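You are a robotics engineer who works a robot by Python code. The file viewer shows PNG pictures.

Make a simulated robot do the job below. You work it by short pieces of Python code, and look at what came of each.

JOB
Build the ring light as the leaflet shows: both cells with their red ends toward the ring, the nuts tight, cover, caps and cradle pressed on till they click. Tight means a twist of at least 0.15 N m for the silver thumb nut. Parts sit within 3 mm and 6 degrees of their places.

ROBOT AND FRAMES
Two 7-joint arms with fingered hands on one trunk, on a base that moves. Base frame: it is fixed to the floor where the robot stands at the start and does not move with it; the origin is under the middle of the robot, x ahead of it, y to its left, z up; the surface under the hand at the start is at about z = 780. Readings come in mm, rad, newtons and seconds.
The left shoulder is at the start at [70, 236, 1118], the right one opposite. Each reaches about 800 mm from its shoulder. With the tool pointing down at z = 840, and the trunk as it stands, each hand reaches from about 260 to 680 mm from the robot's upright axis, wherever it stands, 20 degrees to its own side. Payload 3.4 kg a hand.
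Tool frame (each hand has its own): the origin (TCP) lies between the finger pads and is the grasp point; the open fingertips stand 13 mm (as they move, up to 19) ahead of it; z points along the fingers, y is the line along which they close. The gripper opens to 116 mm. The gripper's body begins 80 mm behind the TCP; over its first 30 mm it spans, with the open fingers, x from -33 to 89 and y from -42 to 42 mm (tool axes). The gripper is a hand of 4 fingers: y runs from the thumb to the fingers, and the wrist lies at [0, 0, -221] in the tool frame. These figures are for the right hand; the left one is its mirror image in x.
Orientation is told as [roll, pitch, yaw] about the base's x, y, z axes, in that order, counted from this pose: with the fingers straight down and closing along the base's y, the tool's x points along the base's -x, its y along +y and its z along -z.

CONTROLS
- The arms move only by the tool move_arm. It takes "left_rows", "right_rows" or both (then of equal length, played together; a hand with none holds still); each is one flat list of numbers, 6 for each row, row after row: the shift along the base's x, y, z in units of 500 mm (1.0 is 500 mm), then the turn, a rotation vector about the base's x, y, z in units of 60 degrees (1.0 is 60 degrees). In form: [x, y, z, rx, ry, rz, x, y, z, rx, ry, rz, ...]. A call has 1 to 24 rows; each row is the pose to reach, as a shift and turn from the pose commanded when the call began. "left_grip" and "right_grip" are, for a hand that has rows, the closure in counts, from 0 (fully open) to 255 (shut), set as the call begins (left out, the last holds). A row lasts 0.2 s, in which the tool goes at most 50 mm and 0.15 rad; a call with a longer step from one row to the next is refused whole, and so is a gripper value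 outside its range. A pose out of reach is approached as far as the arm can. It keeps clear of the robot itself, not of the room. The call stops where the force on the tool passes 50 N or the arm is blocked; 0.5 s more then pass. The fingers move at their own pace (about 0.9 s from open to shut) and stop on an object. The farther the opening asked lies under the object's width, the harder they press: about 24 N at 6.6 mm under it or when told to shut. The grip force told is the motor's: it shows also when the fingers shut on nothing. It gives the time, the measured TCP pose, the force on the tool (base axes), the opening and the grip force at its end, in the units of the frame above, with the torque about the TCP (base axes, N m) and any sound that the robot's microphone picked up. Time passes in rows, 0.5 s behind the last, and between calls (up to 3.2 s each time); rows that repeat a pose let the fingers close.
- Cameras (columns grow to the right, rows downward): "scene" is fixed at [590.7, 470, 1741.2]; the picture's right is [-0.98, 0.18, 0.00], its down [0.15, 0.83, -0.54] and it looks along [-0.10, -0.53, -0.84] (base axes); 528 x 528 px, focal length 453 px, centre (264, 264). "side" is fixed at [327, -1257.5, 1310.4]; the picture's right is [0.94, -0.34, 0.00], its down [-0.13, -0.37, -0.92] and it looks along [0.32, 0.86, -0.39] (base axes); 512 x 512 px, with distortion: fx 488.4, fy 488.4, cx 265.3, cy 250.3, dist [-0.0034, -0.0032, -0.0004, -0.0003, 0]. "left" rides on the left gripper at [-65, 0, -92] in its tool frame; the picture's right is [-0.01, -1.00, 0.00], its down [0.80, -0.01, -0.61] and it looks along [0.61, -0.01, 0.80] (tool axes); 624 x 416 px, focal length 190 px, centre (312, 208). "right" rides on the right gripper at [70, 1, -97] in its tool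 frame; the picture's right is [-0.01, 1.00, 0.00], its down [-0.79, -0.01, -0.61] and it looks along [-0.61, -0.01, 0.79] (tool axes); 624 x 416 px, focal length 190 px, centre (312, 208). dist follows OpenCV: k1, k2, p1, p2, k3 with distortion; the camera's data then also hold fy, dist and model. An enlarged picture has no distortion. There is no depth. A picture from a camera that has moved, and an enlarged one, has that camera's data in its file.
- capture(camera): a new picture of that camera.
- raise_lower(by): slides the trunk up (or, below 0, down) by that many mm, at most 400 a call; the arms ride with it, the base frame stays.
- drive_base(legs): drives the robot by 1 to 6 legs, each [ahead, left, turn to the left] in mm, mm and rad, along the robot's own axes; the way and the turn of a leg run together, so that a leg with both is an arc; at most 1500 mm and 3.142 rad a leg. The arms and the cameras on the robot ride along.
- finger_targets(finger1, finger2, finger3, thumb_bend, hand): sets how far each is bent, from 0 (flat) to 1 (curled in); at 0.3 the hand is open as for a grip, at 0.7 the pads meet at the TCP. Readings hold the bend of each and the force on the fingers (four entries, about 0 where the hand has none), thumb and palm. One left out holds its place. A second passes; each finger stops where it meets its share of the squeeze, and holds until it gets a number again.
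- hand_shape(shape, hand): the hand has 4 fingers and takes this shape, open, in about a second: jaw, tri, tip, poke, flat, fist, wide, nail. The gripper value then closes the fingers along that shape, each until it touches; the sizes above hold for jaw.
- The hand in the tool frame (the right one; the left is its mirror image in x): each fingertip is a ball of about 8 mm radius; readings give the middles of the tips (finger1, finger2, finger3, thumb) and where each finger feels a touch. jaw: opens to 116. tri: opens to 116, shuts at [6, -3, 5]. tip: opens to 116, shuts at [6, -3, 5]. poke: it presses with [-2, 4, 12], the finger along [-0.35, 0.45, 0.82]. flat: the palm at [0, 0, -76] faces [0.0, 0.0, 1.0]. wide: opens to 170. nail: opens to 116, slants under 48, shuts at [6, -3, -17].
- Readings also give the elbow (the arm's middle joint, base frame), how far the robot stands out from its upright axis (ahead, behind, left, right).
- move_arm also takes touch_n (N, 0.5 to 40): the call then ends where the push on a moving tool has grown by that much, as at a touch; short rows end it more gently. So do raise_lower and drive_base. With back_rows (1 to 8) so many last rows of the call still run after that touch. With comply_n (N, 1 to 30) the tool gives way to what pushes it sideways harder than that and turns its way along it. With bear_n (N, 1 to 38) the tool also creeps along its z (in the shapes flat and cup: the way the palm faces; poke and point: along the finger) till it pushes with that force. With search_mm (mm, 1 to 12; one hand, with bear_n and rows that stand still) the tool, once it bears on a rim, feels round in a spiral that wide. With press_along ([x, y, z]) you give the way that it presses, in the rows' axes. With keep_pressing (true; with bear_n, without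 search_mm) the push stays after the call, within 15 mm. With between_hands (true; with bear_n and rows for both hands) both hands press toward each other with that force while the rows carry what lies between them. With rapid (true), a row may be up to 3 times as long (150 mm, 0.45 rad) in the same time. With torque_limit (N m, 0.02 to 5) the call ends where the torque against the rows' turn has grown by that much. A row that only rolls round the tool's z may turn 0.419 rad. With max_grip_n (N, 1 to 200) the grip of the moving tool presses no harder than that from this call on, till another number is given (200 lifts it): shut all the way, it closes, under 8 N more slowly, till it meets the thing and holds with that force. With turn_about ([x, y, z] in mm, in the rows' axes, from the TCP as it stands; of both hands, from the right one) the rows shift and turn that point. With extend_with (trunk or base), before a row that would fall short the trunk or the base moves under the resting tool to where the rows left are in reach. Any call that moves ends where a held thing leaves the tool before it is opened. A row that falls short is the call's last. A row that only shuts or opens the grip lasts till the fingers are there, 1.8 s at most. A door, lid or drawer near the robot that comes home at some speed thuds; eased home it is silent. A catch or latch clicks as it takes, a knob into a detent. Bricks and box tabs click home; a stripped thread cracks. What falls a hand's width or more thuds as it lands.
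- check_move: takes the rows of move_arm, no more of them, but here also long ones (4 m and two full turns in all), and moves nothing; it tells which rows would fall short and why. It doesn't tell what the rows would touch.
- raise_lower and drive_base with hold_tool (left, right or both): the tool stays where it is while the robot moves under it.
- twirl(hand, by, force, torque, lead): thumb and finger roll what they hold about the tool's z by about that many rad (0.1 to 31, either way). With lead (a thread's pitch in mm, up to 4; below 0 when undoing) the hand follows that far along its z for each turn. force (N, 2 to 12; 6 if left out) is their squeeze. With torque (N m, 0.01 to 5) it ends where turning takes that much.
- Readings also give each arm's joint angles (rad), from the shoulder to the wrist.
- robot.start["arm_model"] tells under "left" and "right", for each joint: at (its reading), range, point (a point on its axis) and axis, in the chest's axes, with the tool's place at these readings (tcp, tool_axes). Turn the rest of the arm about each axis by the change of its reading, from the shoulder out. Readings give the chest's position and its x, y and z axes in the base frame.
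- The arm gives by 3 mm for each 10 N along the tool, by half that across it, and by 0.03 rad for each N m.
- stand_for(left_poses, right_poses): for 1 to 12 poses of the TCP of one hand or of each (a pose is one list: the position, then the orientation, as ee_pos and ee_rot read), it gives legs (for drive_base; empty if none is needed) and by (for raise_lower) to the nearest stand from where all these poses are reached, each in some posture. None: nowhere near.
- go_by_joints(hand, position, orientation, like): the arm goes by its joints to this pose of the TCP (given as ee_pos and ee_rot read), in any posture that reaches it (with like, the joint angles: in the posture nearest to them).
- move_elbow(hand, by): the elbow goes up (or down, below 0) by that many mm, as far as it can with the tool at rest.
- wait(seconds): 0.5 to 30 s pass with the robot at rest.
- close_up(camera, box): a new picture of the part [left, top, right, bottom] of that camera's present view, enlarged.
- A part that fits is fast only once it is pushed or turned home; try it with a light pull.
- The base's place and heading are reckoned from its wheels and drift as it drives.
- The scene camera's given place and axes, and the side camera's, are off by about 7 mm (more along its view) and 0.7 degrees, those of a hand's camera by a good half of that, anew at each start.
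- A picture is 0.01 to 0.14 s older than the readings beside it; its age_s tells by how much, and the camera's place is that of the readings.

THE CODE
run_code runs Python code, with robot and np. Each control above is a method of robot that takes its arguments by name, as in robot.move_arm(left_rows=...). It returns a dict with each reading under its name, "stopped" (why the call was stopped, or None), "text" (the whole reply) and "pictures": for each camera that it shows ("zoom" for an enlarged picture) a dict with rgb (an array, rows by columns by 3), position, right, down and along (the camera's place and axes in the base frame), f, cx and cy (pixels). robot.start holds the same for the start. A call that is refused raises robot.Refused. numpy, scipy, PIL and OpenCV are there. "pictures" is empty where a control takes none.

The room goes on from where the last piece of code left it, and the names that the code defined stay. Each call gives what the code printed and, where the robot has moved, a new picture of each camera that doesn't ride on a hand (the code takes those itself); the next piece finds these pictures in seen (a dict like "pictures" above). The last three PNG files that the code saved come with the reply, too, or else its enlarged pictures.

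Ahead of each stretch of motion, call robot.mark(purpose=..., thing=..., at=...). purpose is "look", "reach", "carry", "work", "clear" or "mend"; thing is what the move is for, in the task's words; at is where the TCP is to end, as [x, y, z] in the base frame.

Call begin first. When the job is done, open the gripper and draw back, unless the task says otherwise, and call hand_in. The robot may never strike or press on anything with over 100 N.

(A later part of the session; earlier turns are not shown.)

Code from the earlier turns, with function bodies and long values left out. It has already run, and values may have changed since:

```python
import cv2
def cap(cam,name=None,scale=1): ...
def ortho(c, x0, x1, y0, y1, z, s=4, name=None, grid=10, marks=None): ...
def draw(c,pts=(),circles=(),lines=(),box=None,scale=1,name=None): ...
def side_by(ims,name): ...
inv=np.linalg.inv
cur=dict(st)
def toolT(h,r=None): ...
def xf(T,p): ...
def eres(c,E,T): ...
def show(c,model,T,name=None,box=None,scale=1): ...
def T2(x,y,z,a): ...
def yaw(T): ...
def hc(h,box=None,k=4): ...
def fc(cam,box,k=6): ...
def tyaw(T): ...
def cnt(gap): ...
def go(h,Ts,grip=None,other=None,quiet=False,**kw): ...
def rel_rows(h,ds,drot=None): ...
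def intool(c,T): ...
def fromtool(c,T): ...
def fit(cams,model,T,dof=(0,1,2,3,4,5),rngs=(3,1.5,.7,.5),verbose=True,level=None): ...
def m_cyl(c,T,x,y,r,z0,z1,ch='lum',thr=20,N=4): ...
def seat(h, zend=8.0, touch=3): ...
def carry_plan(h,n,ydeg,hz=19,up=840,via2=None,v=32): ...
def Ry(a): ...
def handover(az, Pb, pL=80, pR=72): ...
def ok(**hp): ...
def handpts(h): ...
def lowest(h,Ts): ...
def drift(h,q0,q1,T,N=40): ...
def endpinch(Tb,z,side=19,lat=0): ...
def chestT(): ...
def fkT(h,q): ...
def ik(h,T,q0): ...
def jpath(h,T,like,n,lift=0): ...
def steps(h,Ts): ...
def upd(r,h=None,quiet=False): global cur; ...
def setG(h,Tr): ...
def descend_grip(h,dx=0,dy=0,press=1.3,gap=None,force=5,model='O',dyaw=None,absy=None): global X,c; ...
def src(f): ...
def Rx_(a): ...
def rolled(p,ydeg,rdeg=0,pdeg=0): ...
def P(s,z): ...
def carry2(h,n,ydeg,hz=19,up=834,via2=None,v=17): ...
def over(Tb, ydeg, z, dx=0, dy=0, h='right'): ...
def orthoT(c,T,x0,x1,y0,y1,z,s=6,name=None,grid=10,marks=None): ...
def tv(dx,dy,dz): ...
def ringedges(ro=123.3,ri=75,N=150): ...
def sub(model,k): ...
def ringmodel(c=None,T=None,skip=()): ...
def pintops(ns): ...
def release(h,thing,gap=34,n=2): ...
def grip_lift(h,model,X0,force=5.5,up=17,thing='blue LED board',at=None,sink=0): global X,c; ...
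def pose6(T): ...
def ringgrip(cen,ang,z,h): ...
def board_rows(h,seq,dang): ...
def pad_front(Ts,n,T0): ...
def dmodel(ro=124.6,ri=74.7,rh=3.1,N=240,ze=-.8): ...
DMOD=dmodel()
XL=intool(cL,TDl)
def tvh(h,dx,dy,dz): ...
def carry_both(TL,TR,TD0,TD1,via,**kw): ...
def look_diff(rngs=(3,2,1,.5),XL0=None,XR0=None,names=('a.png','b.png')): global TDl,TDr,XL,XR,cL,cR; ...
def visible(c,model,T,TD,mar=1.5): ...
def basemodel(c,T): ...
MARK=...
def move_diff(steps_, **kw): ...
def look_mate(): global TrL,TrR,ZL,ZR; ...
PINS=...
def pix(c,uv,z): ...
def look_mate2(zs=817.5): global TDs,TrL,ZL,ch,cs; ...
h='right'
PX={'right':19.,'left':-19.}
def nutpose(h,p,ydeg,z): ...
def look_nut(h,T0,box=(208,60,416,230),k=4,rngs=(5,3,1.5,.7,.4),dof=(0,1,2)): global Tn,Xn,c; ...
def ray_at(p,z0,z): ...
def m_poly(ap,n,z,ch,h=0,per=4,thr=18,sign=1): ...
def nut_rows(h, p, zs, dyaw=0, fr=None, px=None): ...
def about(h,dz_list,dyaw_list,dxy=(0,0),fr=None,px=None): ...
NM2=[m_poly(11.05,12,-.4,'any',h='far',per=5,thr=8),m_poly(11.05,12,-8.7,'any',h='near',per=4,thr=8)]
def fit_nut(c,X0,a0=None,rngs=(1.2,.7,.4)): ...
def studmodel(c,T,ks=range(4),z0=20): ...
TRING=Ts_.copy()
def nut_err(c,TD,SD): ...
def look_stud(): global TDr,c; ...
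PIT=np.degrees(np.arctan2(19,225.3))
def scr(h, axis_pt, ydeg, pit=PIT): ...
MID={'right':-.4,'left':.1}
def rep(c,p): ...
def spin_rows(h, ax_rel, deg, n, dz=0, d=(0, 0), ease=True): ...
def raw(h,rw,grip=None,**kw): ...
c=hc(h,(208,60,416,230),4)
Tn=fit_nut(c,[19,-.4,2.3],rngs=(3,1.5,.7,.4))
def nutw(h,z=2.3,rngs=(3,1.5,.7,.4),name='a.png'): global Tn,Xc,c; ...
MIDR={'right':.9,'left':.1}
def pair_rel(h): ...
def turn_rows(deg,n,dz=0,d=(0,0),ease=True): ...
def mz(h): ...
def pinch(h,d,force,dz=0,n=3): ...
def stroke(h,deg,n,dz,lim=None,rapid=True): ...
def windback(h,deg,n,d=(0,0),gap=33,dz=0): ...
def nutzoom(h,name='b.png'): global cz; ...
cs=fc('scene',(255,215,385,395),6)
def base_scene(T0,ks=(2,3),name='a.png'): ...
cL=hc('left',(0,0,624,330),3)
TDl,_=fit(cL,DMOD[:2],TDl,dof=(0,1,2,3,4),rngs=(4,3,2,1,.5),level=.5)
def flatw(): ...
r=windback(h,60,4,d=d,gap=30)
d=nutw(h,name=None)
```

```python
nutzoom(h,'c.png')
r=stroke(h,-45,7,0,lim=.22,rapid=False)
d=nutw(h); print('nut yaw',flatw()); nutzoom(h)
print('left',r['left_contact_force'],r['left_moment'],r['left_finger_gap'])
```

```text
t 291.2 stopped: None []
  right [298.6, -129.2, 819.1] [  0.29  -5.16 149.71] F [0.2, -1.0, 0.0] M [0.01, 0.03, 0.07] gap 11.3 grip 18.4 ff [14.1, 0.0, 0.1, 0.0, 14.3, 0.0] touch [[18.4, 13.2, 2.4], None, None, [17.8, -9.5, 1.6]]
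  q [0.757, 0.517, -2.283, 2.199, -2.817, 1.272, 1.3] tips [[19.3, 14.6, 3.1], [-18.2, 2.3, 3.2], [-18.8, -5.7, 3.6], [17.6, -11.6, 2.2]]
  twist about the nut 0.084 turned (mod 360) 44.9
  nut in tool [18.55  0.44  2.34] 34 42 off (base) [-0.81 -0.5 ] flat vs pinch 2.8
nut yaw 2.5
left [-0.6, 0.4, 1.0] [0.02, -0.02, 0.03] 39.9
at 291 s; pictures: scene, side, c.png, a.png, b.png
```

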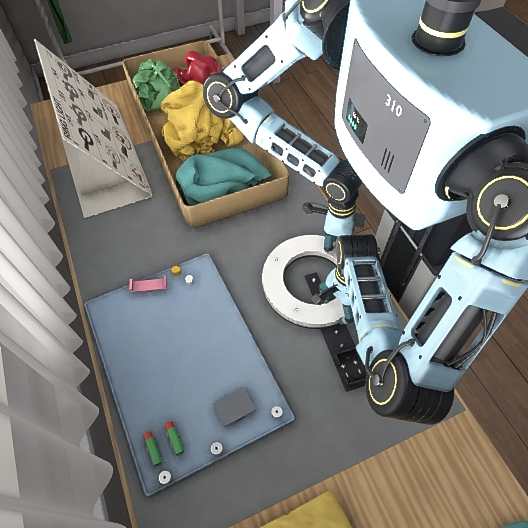

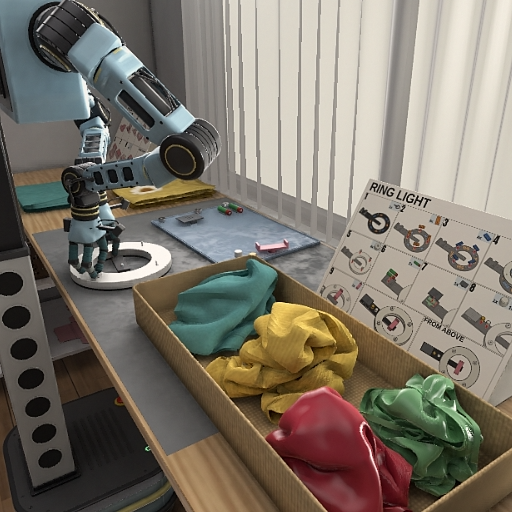

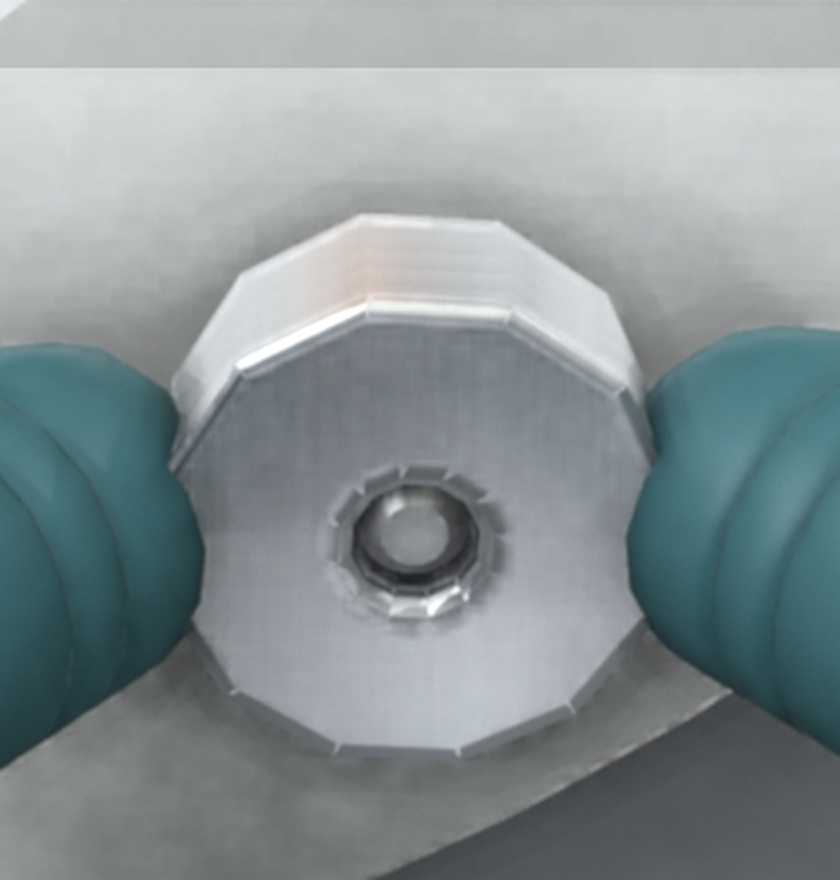

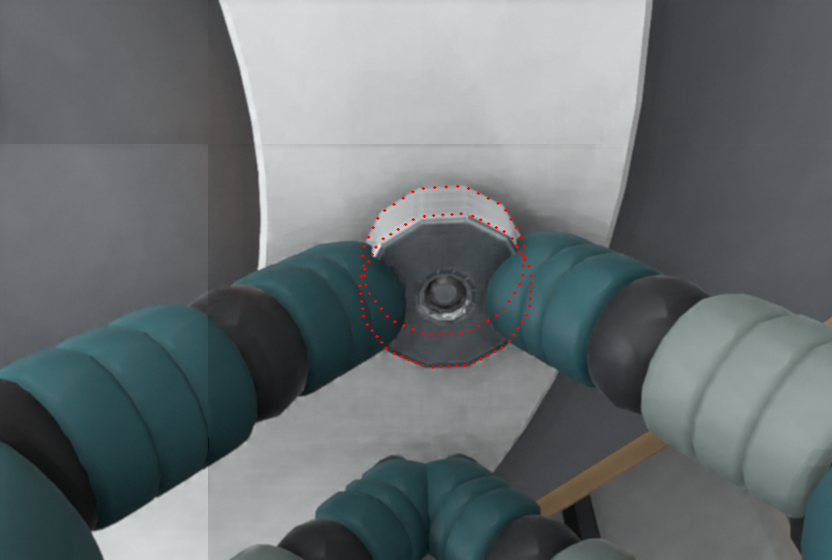

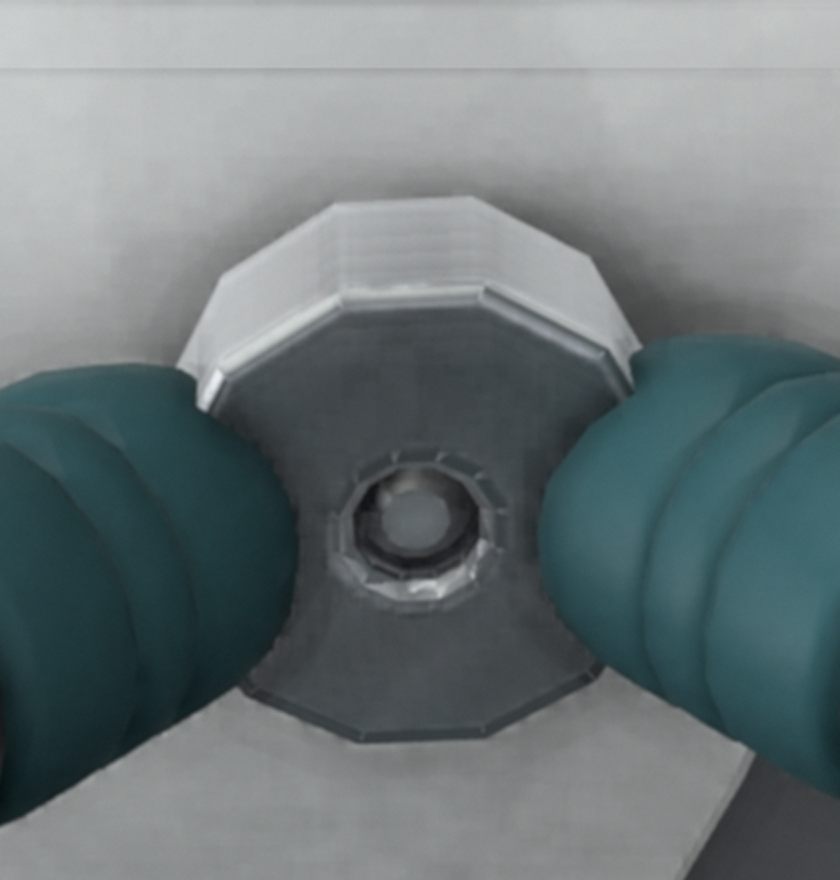

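```python
def twist(h):
    F=np.array(cur[h+'_contact_force']); rr=toolT(h)[:3,:3]@[Xc[0],Xc[1]+MIDR[h]-MID[h],4]; return cur[h+'_moment'][2]-np.cross(rr/1000,F)[2]
ims=[]
for i in range(3):
    r=robot.move_arm(right_rows=turn_rows(-15,2,0,ease=False),turn_about=[float(v) for v in pair_rel(h)],torque_limit=.16); upd(r,h,quiet=True)
    d=nutw(h,name=None); print(r['stopped'],'yaw',np.degrees(tyaw(toolT(h))).round(1),'nut',flatw(),'twist',twist(h).round(3),'F',r['right_contact_force'],'M',r['right_moment'],r['right_finger forces'],r['right_fingertips'],[l for l in r['text'].split('\n') if 'sound' in l or 'heard' in l])
    cz=hc(h,(280,120,380,195),6); ims.append(draw(cz,box=(90,60,410,400),scale=1.5))
    if r['stopped'] or twist(h)>.2: break
side_by(ims,'a.png')
cq=hc('left',(420,250,524,320),6); draw(cq,name='b.png',scale=1.6)
```

```text
nut in tool [19.29  0.39  2.28] 30 41 off (base) [-0.36 -0.76] flat vs pinch 2.0
None yaw 134.7 nut 16.6 twist 0.087 F [2.4, -1.8, -1.0] M [0.02, 0.01, 0.1] [14.5, 0.0, 0.1, 0.1, 14.2, 0.0] [[19.3, 14.6, 3.1], [-18.2, 2.3, 3.2], [-18.8, -5.7, 3.6], [18.9, -12.2, 3.0]] []
  nut in tool [18.97  0.3   2.3 ] 24 45 off (base) [-0.63 -0.32] flat vs pinch 2.7
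None yaw 119.9 nut 2.5 twist 0.033 F [1.2, 0.9, 0.1] M [-0.04, -0.01, 0.06] [14.1, 0.1, 0.1, 0.0, 14.6, 0.0] [[19.3, 14.6, 3.1], [-18.2, 2.3, 3.2], [-18.8, -5.7, 3.6], [18.9, -12.2, 3.0]] []
  nut in tool [19.89  0.2   2.22] 24 47 off (base) [-0.35 -1.01] flat vs pinch 6.0
None yaw 104.9 nut 20.8 twist 0.075 F [0.0, 1.3, 1.3] M [0.0, 0.04, 0.08] [13.0, 0.0, 0.2, 0.0, 14.7, 0.1] [[19.3, 14.6, 3.1], [-18.2, 2.3, 3.2], [-18.8, -5.7, 3.6], [18.9, -12.2, 3.0]] []
at 294 s; pictures: scene, side, a.png, b.png
```

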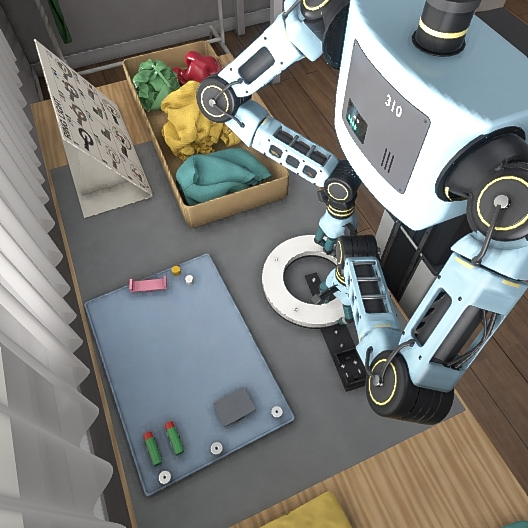

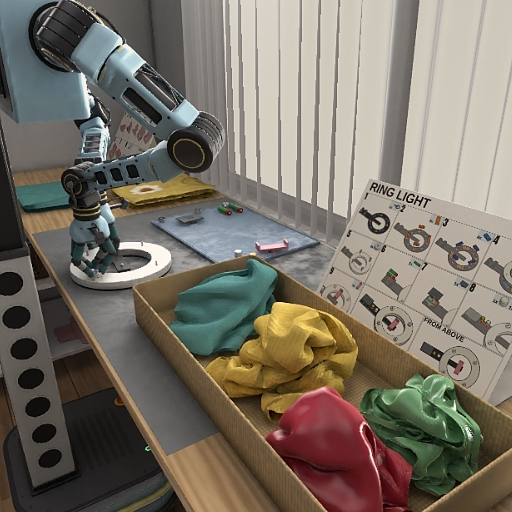

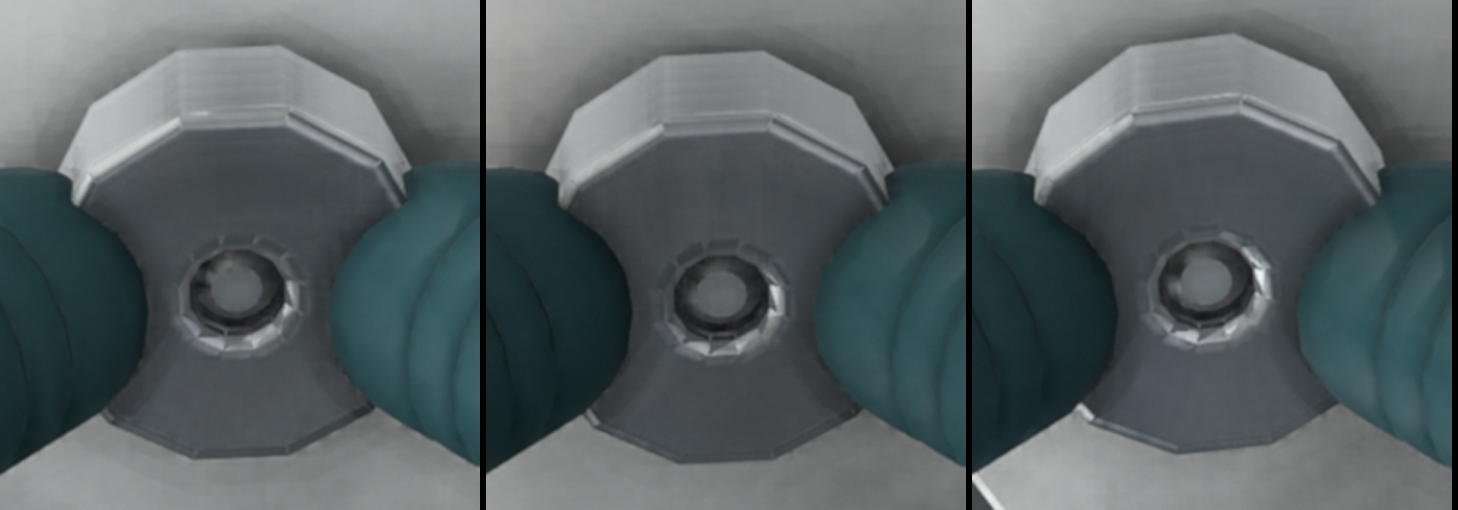

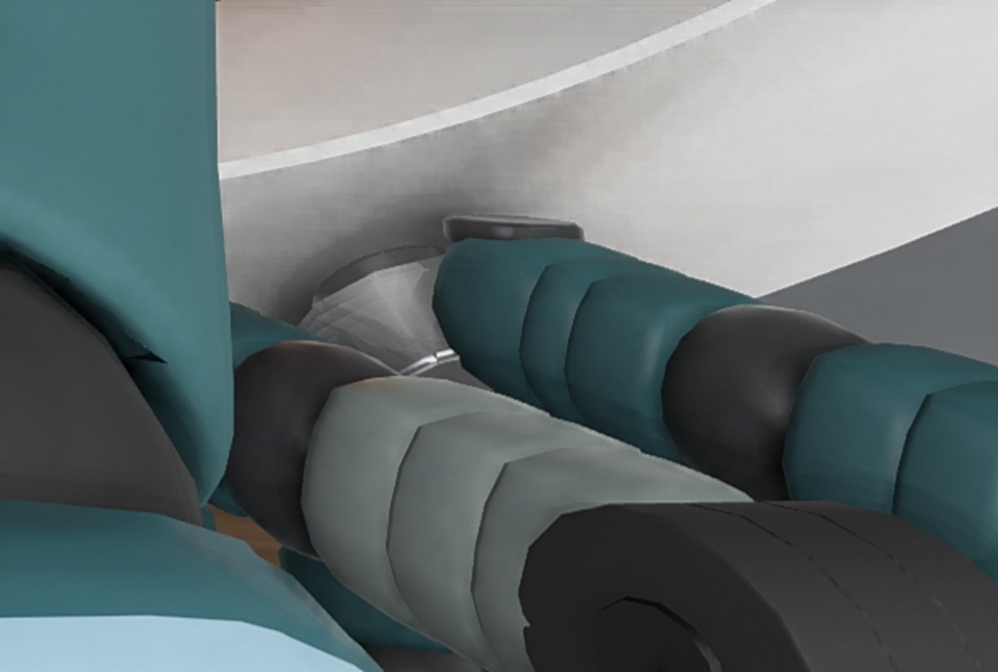

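```python
r=windback(h,210,10,d=d*.5,gap=31)
d=nutw(h,name=None); print('nut yaw',flatw())
pinch(h,d*.7,18,dz=0,n=5)
r=stroke(h,-185,24,0,lim=.22,rapid=False)
d=nutw(h); print('nut yaw',flatw(),'twist',twist(h).round(3)); nutzoom(h)
print('left',r['left_contact_force'],r['left_moment'],r['left_finger_gap'])
```

```text
t 297.5 stopped: None []
  right [325.4, -152.2, 820.6] [ -0.06  -4.87 -45.32] F [0.7, 0.8, 0.4] M [-0.01, -0.01, 0.0] gap 31.1 grip 0.0 ff [0.0, 0.1, 0.0, 0.1, 0.0, 0.1] touch None
  q [1.03, 0.204, -2.559, 2.203, -2.69, 1.318, -1.208] tips [[18.7, 21.9, 5.5], [-19.3, 23.4, 5.7], [-18.6, -22.7, 4.3], [17.5, -22.3, 3.9]]
  nut in tool [17.91  1.32  2.39] 41 48 off (base) [1.99 0.43] flat vs pinch 7.5
nut yaw 22.1
t 299.0 stopped: None []
  right [327.4, -152.5, 820.8] [ -0.06  -4.76 -45.49] F [1.7, -0.1, 0.7] M [-0.02, -0.02, -0.03] gap 12.6 grip 18.2 ff [5.9, 0.0, 0.1, 0.0, 5.0, 0.0] touch [[17.9, 11.7, 5.1], None, None, [18.4, -11.0, 3.8]]
  q [1.035, 0.209, -2.557, 2.203, -2.688, 1.312, -1.208] tips [[19.2, 18.4, 4.7], [-19.2, 6.3, 4.0], [-19.3, -6.1, 4.9], [17.7, -16.8, 3.7]]
t 302.2 stopped: stopped in row 12 (right hand): the held thing left the tool; the commanded pose is now the measured one []
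  right [305.3, -153.2, 828.5] [  -0.11   -4.07 -123.36] F [2.6, -1.8, 14.0] M [0.25, -0.18, -0.05] gap 5.4 grip 0.0 ff [10.4, 0.1, 0.1, 0.0, 3.5, 0.1] touch [[19.9, 4.5, 11.1], None, None, [19.6, -13.5, 10.9]]
  q [0.714, 0.56, -2.243, 2.236, -2.803, 1.412, -0.26] tips [[19.2, 3.5, 0.9], [-19.3, 5.6, 5.5], [-18.4, -5.1, 4.9], [18.2, -13.0, 3.4]]
  twist about the nut 0.009 turned (mod 360) 77.9
  nut in tool [18.91  0.71  2.3 ] 16 35 off (base) [ 0.88 -0.68] flat vs pinch 7.0
nut yaw 3.7 twist 0.009
left [-0.3, 2.1, 1.8] [0.02, 0.06, 0.03] 39.6
at 302 s; pictures: scene, side, a.png, b.png
```

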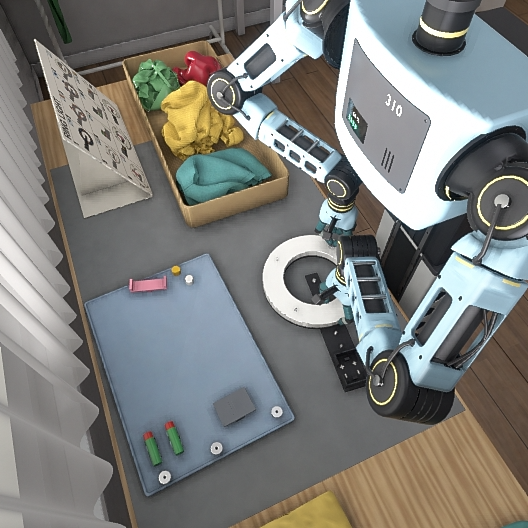

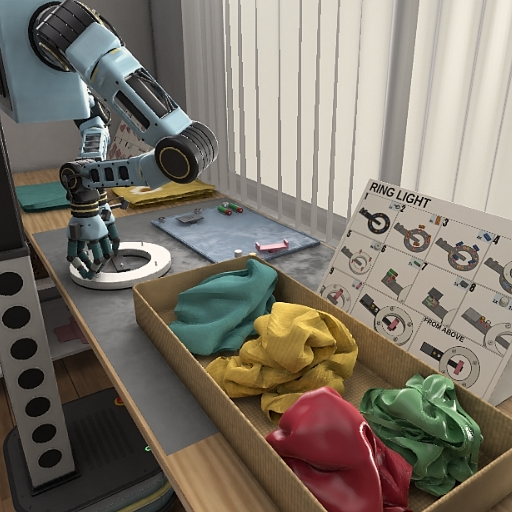

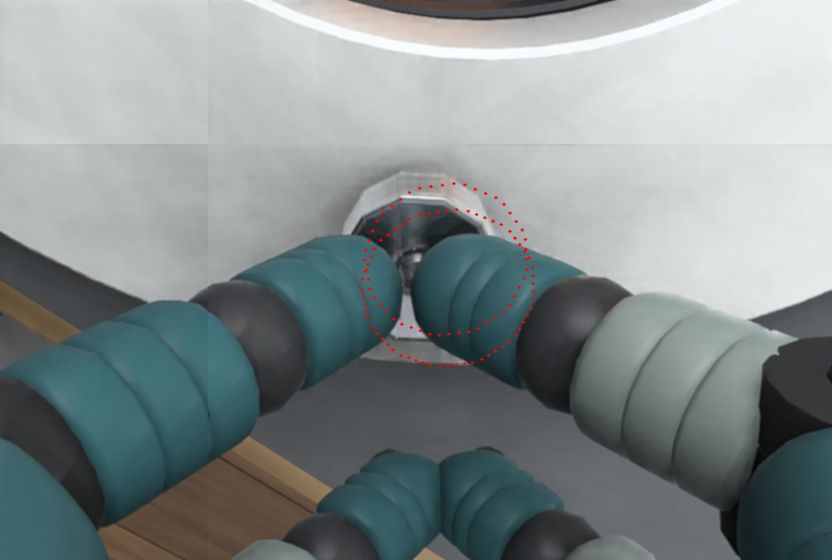

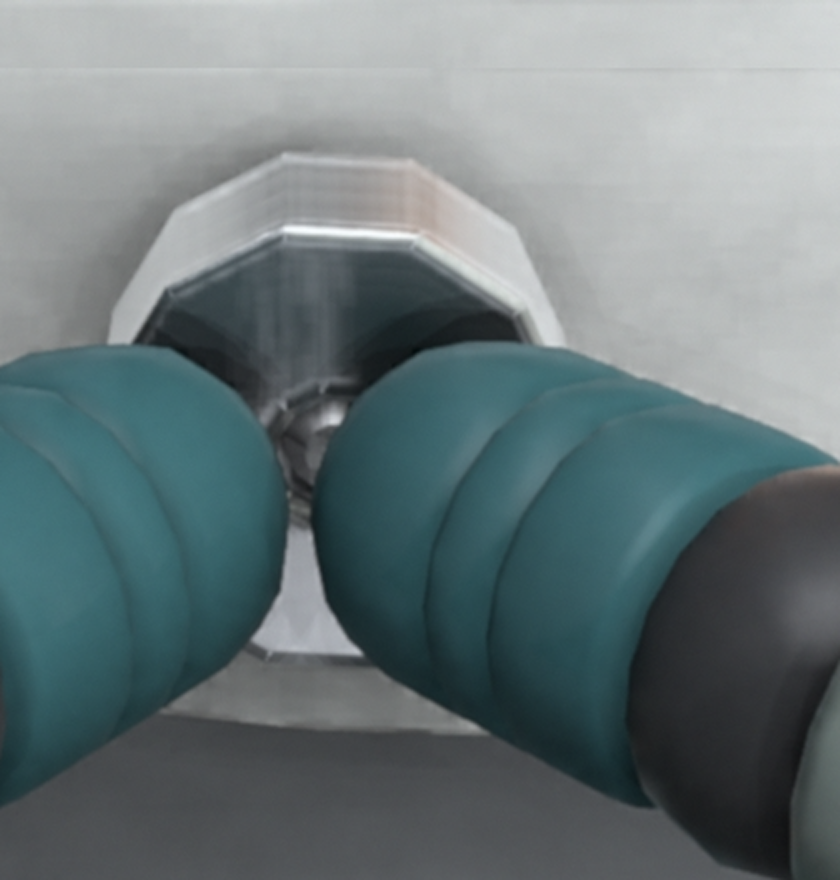

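```python
robot.mark(purpose='mend',thing='silver thumb nut (grip it deeper)',at=[305.,-153.,819.])
r=raw(h,[0,0,1/500,0,0,0]*2,grip=cnt(32))
d=nutw(h,z=9,rngs=(6,4,2,1,.5)); print('nut yaw',flatw())
c2=hc(h,(104,0,520,270),3); TDr,_=fit(c2,DMOD[:2],T2(376,-61,802.6,np.radians(5)),dof=(0,1,2,3,4),rngs=(5,3,2,1,.5),level=.2)
print('diffuser top in tool, under the pair',xf(inv(fromtool(c2,np.eye(4))),np.r_[Tn[:2,3],TDr[2,3]]))
nutzoom(h)
```

```text
t 303.3 stopped: None []
  right [305.4, -154.8, 827.9] [  -0.11   -4.35 -121.41] F [-0.3, 0.5, 0.4] M [-0.02, 0.0, 0.01] gap 31.6 grip 0.1 ff [0.1, 0.0, 0.1, 0.0, 0.1, 0.0] touch None
  q [0.723, 0.553, -2.251, 2.232, -2.793, 1.41, -0.288] tips [[18.3, 25.0, 5.2], [-19.3, 23.3, 5.3], [-19.4, -24.3, 4.4], [17.5, -23.8, 5.0]]
  nut in tool [15.68 -4.06  9.27] 23 44 off (base) [-4.84 -0.91] flat vs pinch -7.4
nut yaw 21.1
  fit [376.67 -61.88 802.68] [0.03 0.01 5.  ] n 57 inl 56 med 0.16
diffuser top in tool, under the pair [16.83 -3.98 24.24]
at 303 s; pictures: scene, side, a.png, b.png
```

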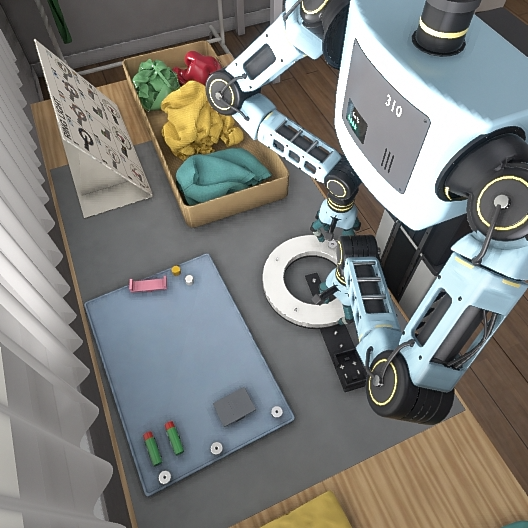

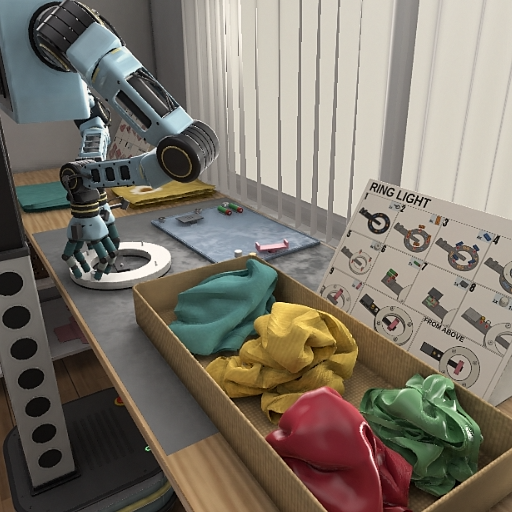

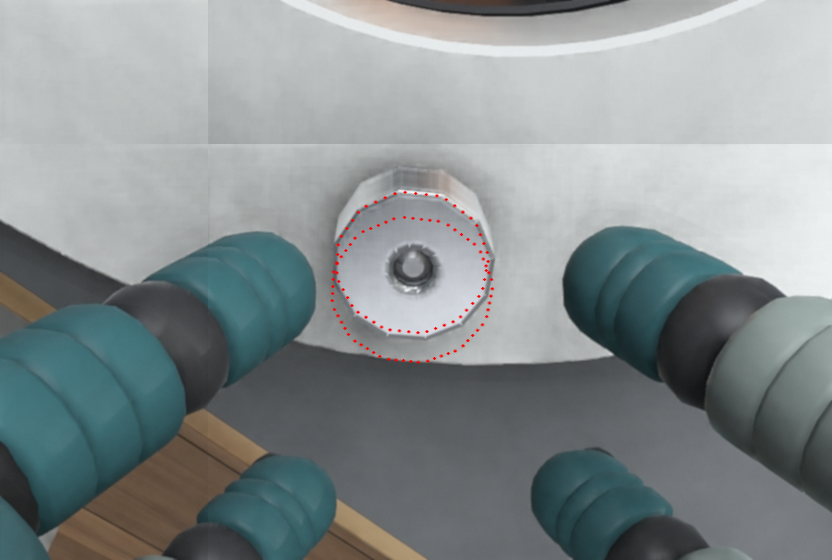

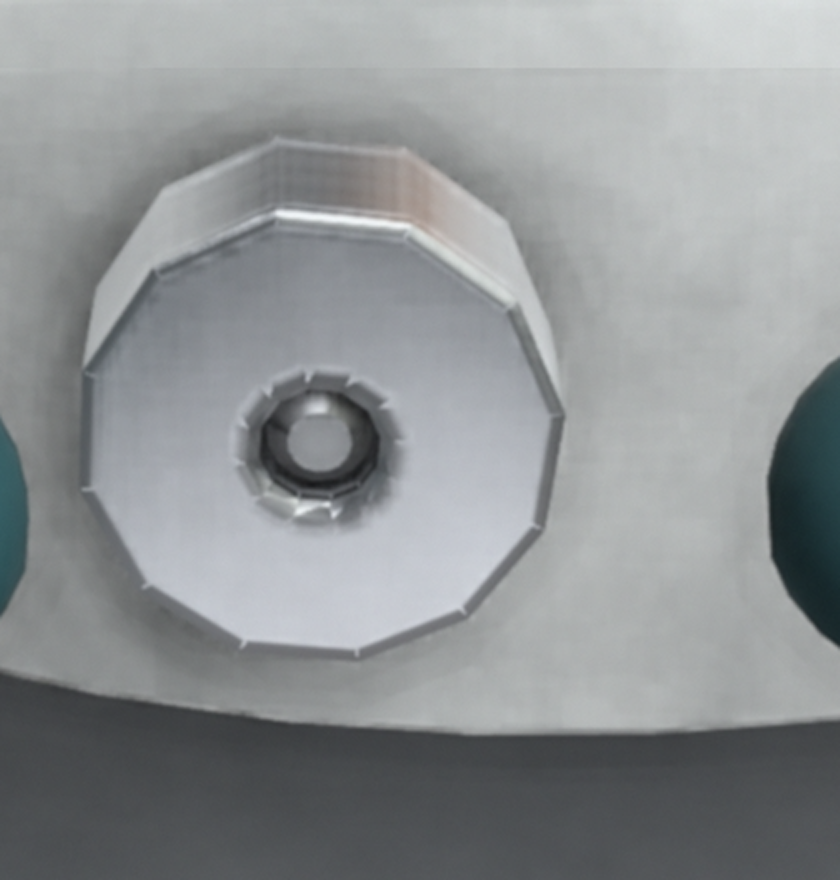

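```python
def nutw(h,z=1.8,name='a.png',rad=9):
    global c,Tn,Xc
    c=hc(h,(208,90,416,230),4); Tt=fromtool(c,np.eye(4)); p=xf(Tt,np.array([PX[h],MID[h],z])); s=8; W=rad+8
    im=ortho(c,p[0]-W,p[0]+W,p[1]-W,p[1]+W,p[2]-.5,s).astype(np.float32).mean(2)
    k=np.arange(-6*s,6*s+1)/s; R_=np.hypot(*np.meshgrid(k,k)); K=((R_>4.3)&(R_<5.5)).astype(np.float32); K/=K.sum(); K2=((R_>1.8)&(R_<2.7)).astype(np.float32); K-=K2/K2.sum()
    resp=cv2.filter2D(im,-1,K); m=8*s; sub_=resp[m:-m,m:-m]; i,j=np.unravel_index(np.argmax(sub_),sub_.shape)
    p0=np.array([p[0]+W-(i+m+.5)/s,p[1]+W-(j+m+.5)/s,p[2]]); best=None
    for a in np.radians(np.arange(0,30,5)):
        T,E=fit(c,NM2,T2(*p0,a),dof=(0,1,5),rngs=(1,.6,.4),verbose=False); r=eres(c,E[0],T); sc=(abs(r)<1).sum()
        if best is None or sc>best[0]: best=(sc,T,len(r))
    Tn=best[1]; Xc=intool(c,Tn)[:3,3]; d=Tn[:3,3]-xf(Tt,np.array([PX[h],MID[h],Xc[2]]))
    print('  nut in tool',Xc,'hole',xf(inv(Tt),p0)[:2],best[0],best[2],'off (base)',d[:2],'flat vs pinch',((np.degrees(yaw(Tn)-tyaw(Tt))+15)%30-15).round(1))
    if name: show(c,NM2,Tn,name)
    return d[:2]
d=nutw(h,z=11.6); print('nut yaw',flatw())
dd=Tn[:2,3]-xf(fromtool(c,np.eye(4)),np.array([19,MID[h],4.3]))[:2]
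go(h,rel_rows(h,[[dd[0]*.8,dd[1]*.8,-1],[dd[0],dd[1],-5],[dd[0],dd[1],-8.5],[dd[0],dd[1],-10.3]]))
d=nutw(h); print('nut yaw',flatw())
```

```text
nut in tool [18.69 -3.76 11.64] hole [18.63 -3.76] 36 53 off (base) [-3.03  1.49] flat vs pinch -8.2
nut yaw 20.3
t 304.3 stopped: None []
  right [301.5, -153.4, 820.4] [  -0.23   -4.35 -121.41] F [0.1, -0.4, 4.3] M [0.08, 0.01, 0.0] gap 30.5 grip 0.1 ff [0.3, 0.0, 0.0, 0.0, 3.3, 0.0] touch [[23.1, 26.5, 14.2], None, None, [23.1, -26.1, 14.2]]
  err [ 0.55 -0.37 -2.8 ] [-0.06 -0.1   0.01] q [0.702, 0.538, -2.255, 2.197, -2.805, 1.396, -0.283] chest z 1325.2
  tips [[18.1, 24.1, 5.5], [-19.3, 23.3, 5.3], [-19.4, -24.3, 4.4], [17.5, -23.8, 5.0]]
  nut in tool [20.23  1.03  1.7 ] hole [20.1   1.05] 26 45 off (base) [1.86 0.3 ] flat vs pinch -1.7
nut yaw 26.9
at 304 s; pictures: scene, side, a.png
```

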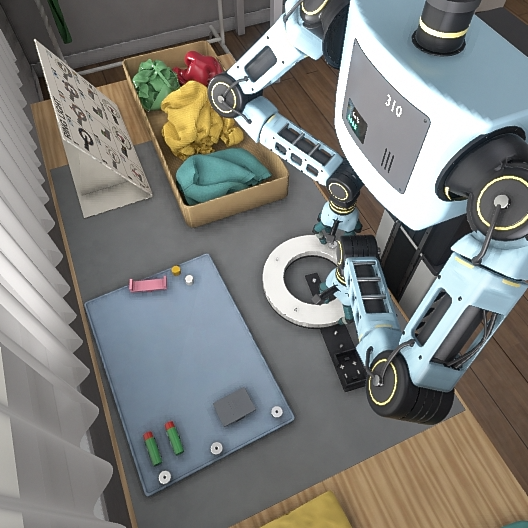

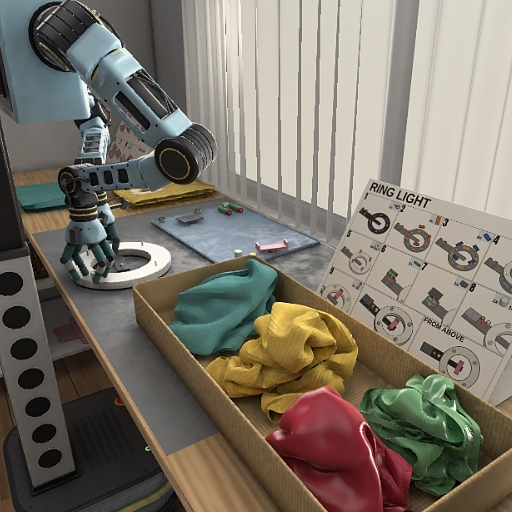

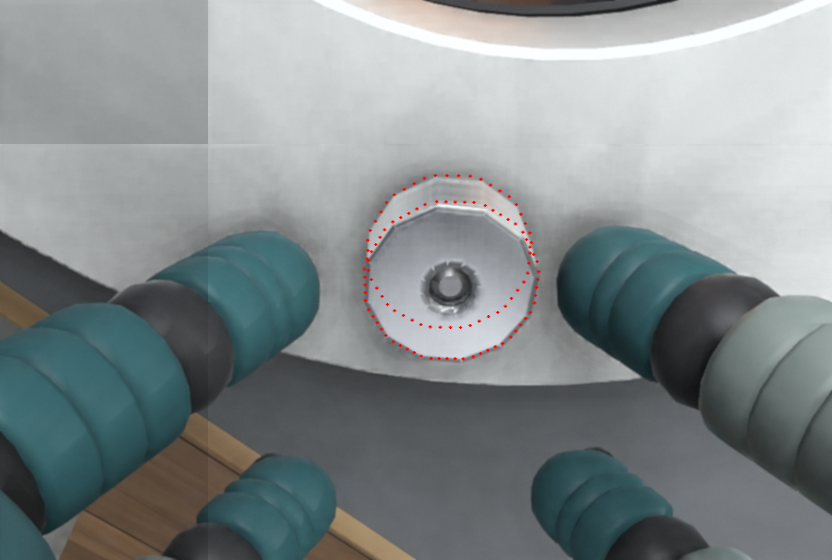

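```python
robot.mark(purpose='work',thing='silver thumb nut',at=[301.,-153.,819.])
pinch(h,d*.7,16,dz=0,n=6)
def tstep(h,deg,n,lim,dz=0):
    r=robot.move_arm(**{h+'_rows':turn_rows(deg,n,dz,ease=False)},turn_about=[float(v) for v in pair_rel(h)],torque_limit=lim); upd(r,h,quiet=True)
    d=nutw(h,name=None); print(r['stopped'],'t',r['t'],'yaw',np.degrees(tyaw(toolT(h))).round(1),'z',r[h+'_ee_pos'][2],'twist',twist(h).round(3),'F',r[h+'_contact_force'],'M',r[h+'_moment'],r[h+'_finger forces'],np.array(r[h+'_fingertips'])[[0,3]].tolist(),r.get(h+'_touch'),[l for l in r['text'].split('\n') if 'sound' in l or 'heard' in l])
    cz=hc(h,(280,120,380,195) if h=='right' else (255,135,355,205),6); ims.append(draw(cz,box=(90,60,410,400) if h=='right' else (120,40,440,380),scale=1.5)); return r
ims=[]
cz=hc(h,(280,120,380,195),6); ims.append(draw(cz,box=(90,60,410,400),scale=1.5))
for i in range(2):
    r=tstep(h,-20,3,.22,dz=-.5 if i==0 else 0)
    if r['stopped'] or twist(h)>.2: break
side_by(ims,'a.png')
```

```text
t 306.1 stopped: None []
  right [302.8, -153.1, 819.1] [  -0.11   -4.35 -121.41] F [-0.7, 0.1, 0.9] M [0.04, -0.04, 0.04] gap 15.0 grip 16.2 ff [13.3, 0.0, 0.0, 0.0, 12.2, 0.0] touch [[18.8, 13.2, 5.2], None, None, [18.8, -11.1, 3.7]]
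  q [0.703, 0.538, -2.255, 2.194, -2.805, 1.395, -0.284] tips [[19.1, 17.6, 3.9], [-19.6, 3.5, 4.2], [-18.8, -8.5, 3.0], [17.9, -15.7, 3.3]]
  nut in tool [17.03 -0.32  1.95] hole [17.06 -0.29] 34 53 off (base) [-1.48 -1.3 ] flat vs pinch 11.0
None t 307.3 yaw -140.9 z 818.2 twist 0.112 F [0.2, 0.0, 3.3] M [0.04, -0.06, 0.11] [17.5, 0.0, 0.0, 0.0, 14.8, 0.1] [[19.1, 17.6, 3.9], [17.9, -15.7, 3.3]] [[19.2, 13.8, 4.8], None, None, [18.3, -11.0, 4.2]] []
  nut in tool [13.7   0.2   2.19] hole [13.79 -0.01] 38 47 off (base) [-4.81 -2.28] flat vs pinch 1.9
None t 308.5 yaw -161.1 z 817.1 twist 0.004 F [5.0, -0.7, 3.7] M [0.01, -0.11, -0.02] [16.1, 0.0, 0.1, 0.1, 10.0, 0.1] [[19.6, 13.1, 1.5], [17.8, -12.0, 1.5]] [[19.0, 12.2, 3.4], None, None, [16.9, -10.2, 2.0]] []
at 308 s; pictures: scene, side, a.png
```

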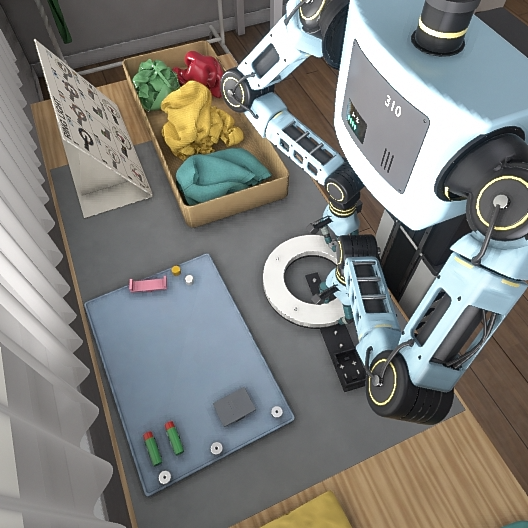

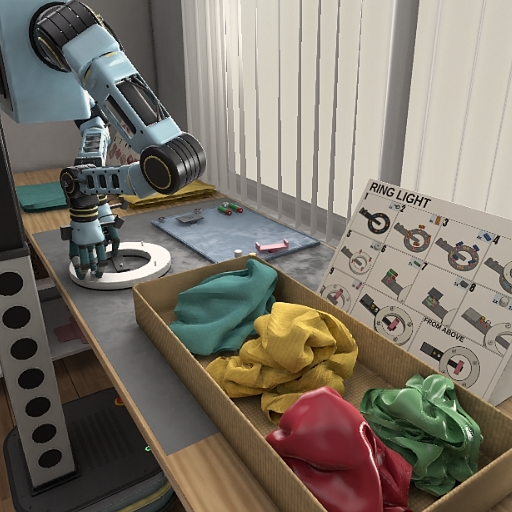

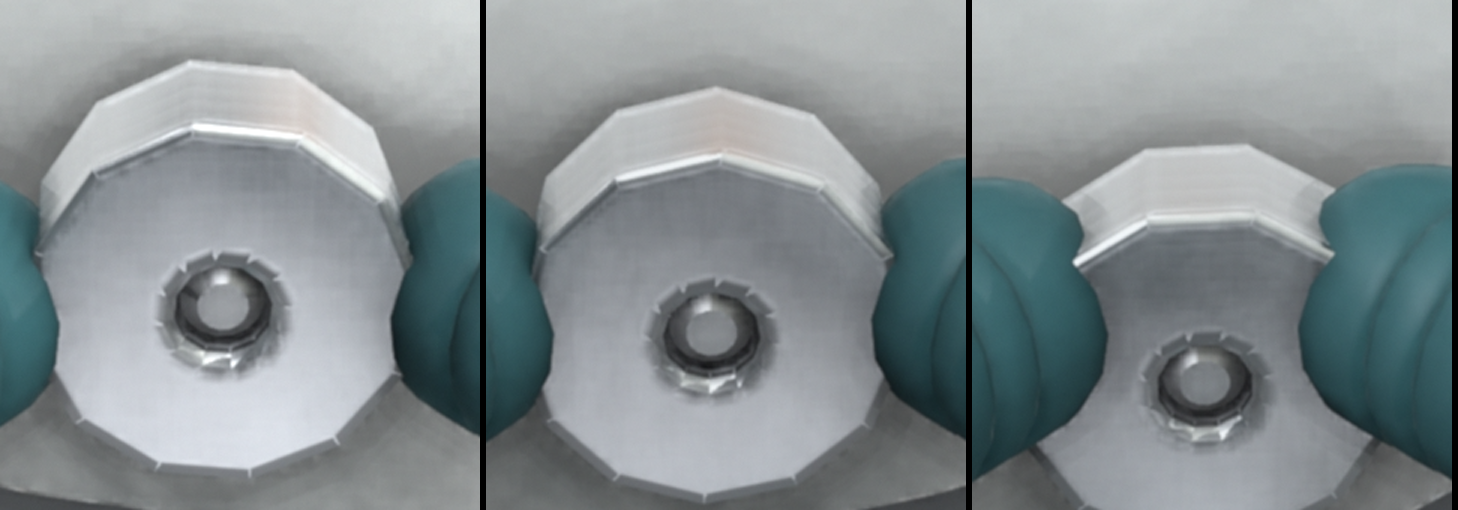

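```python
cs=cap('scene'); draw(cs,scale=2,name='a.png')
d=nutw('right',name='b.png'); nutzoom('right','c.png')
for k in ['right_ee_pos','right_ee_rot','right_contact_force','right_moment','right_fingertips','right_finger forces','right_joint angles','left_ee_pos','left_contact_force','left_moment']: print(k,cur[k])
print(PX,MID,MIDR,PIT,np.degrees(tyaw(toolT('right'))))
```

```text
nut in tool [13.69  0.12  2.19] hole [13.79 -0.01] 34 45 off (base) [-4.84 -2.21] flat vs pinch 1.5
right_ee_pos [298.1, -141.1, 817.1]
right_ee_rot [-0.004, -0.074, -2.812]
right_contact_force [5.0, -0.7, 3.7]
right_moment [0.01, -0.11, -0.02]
right_fingertips [[19.6, 13.1, 1.5], [-18.7, 1.2, 1.7], [-19.2, -5.2, 2.0], [17.8, -12.0, 1.5]]
right_finger forces [16.1, 0.0, 0.1, 0.1, 10.0, 0.1]
right_joint angles [0.546, 0.623, -2.096, 2.187, -2.869, 1.386, 0.262]
left_ee_pos [338.7, 27.7, 800.8]
left_contact_force [-0.7, 1.8, 0.3]
left_moment [-0.03, 0.02, 0.03]
{'right': 19.0, 'left': -19.0} {'right': -0.4, 'left': 0.1} {'right': 0.9, 'left': 0.1} 4.820461845714677 -161.11573199078748
at 308 s; pictures: a.png, b.png, c.png
```

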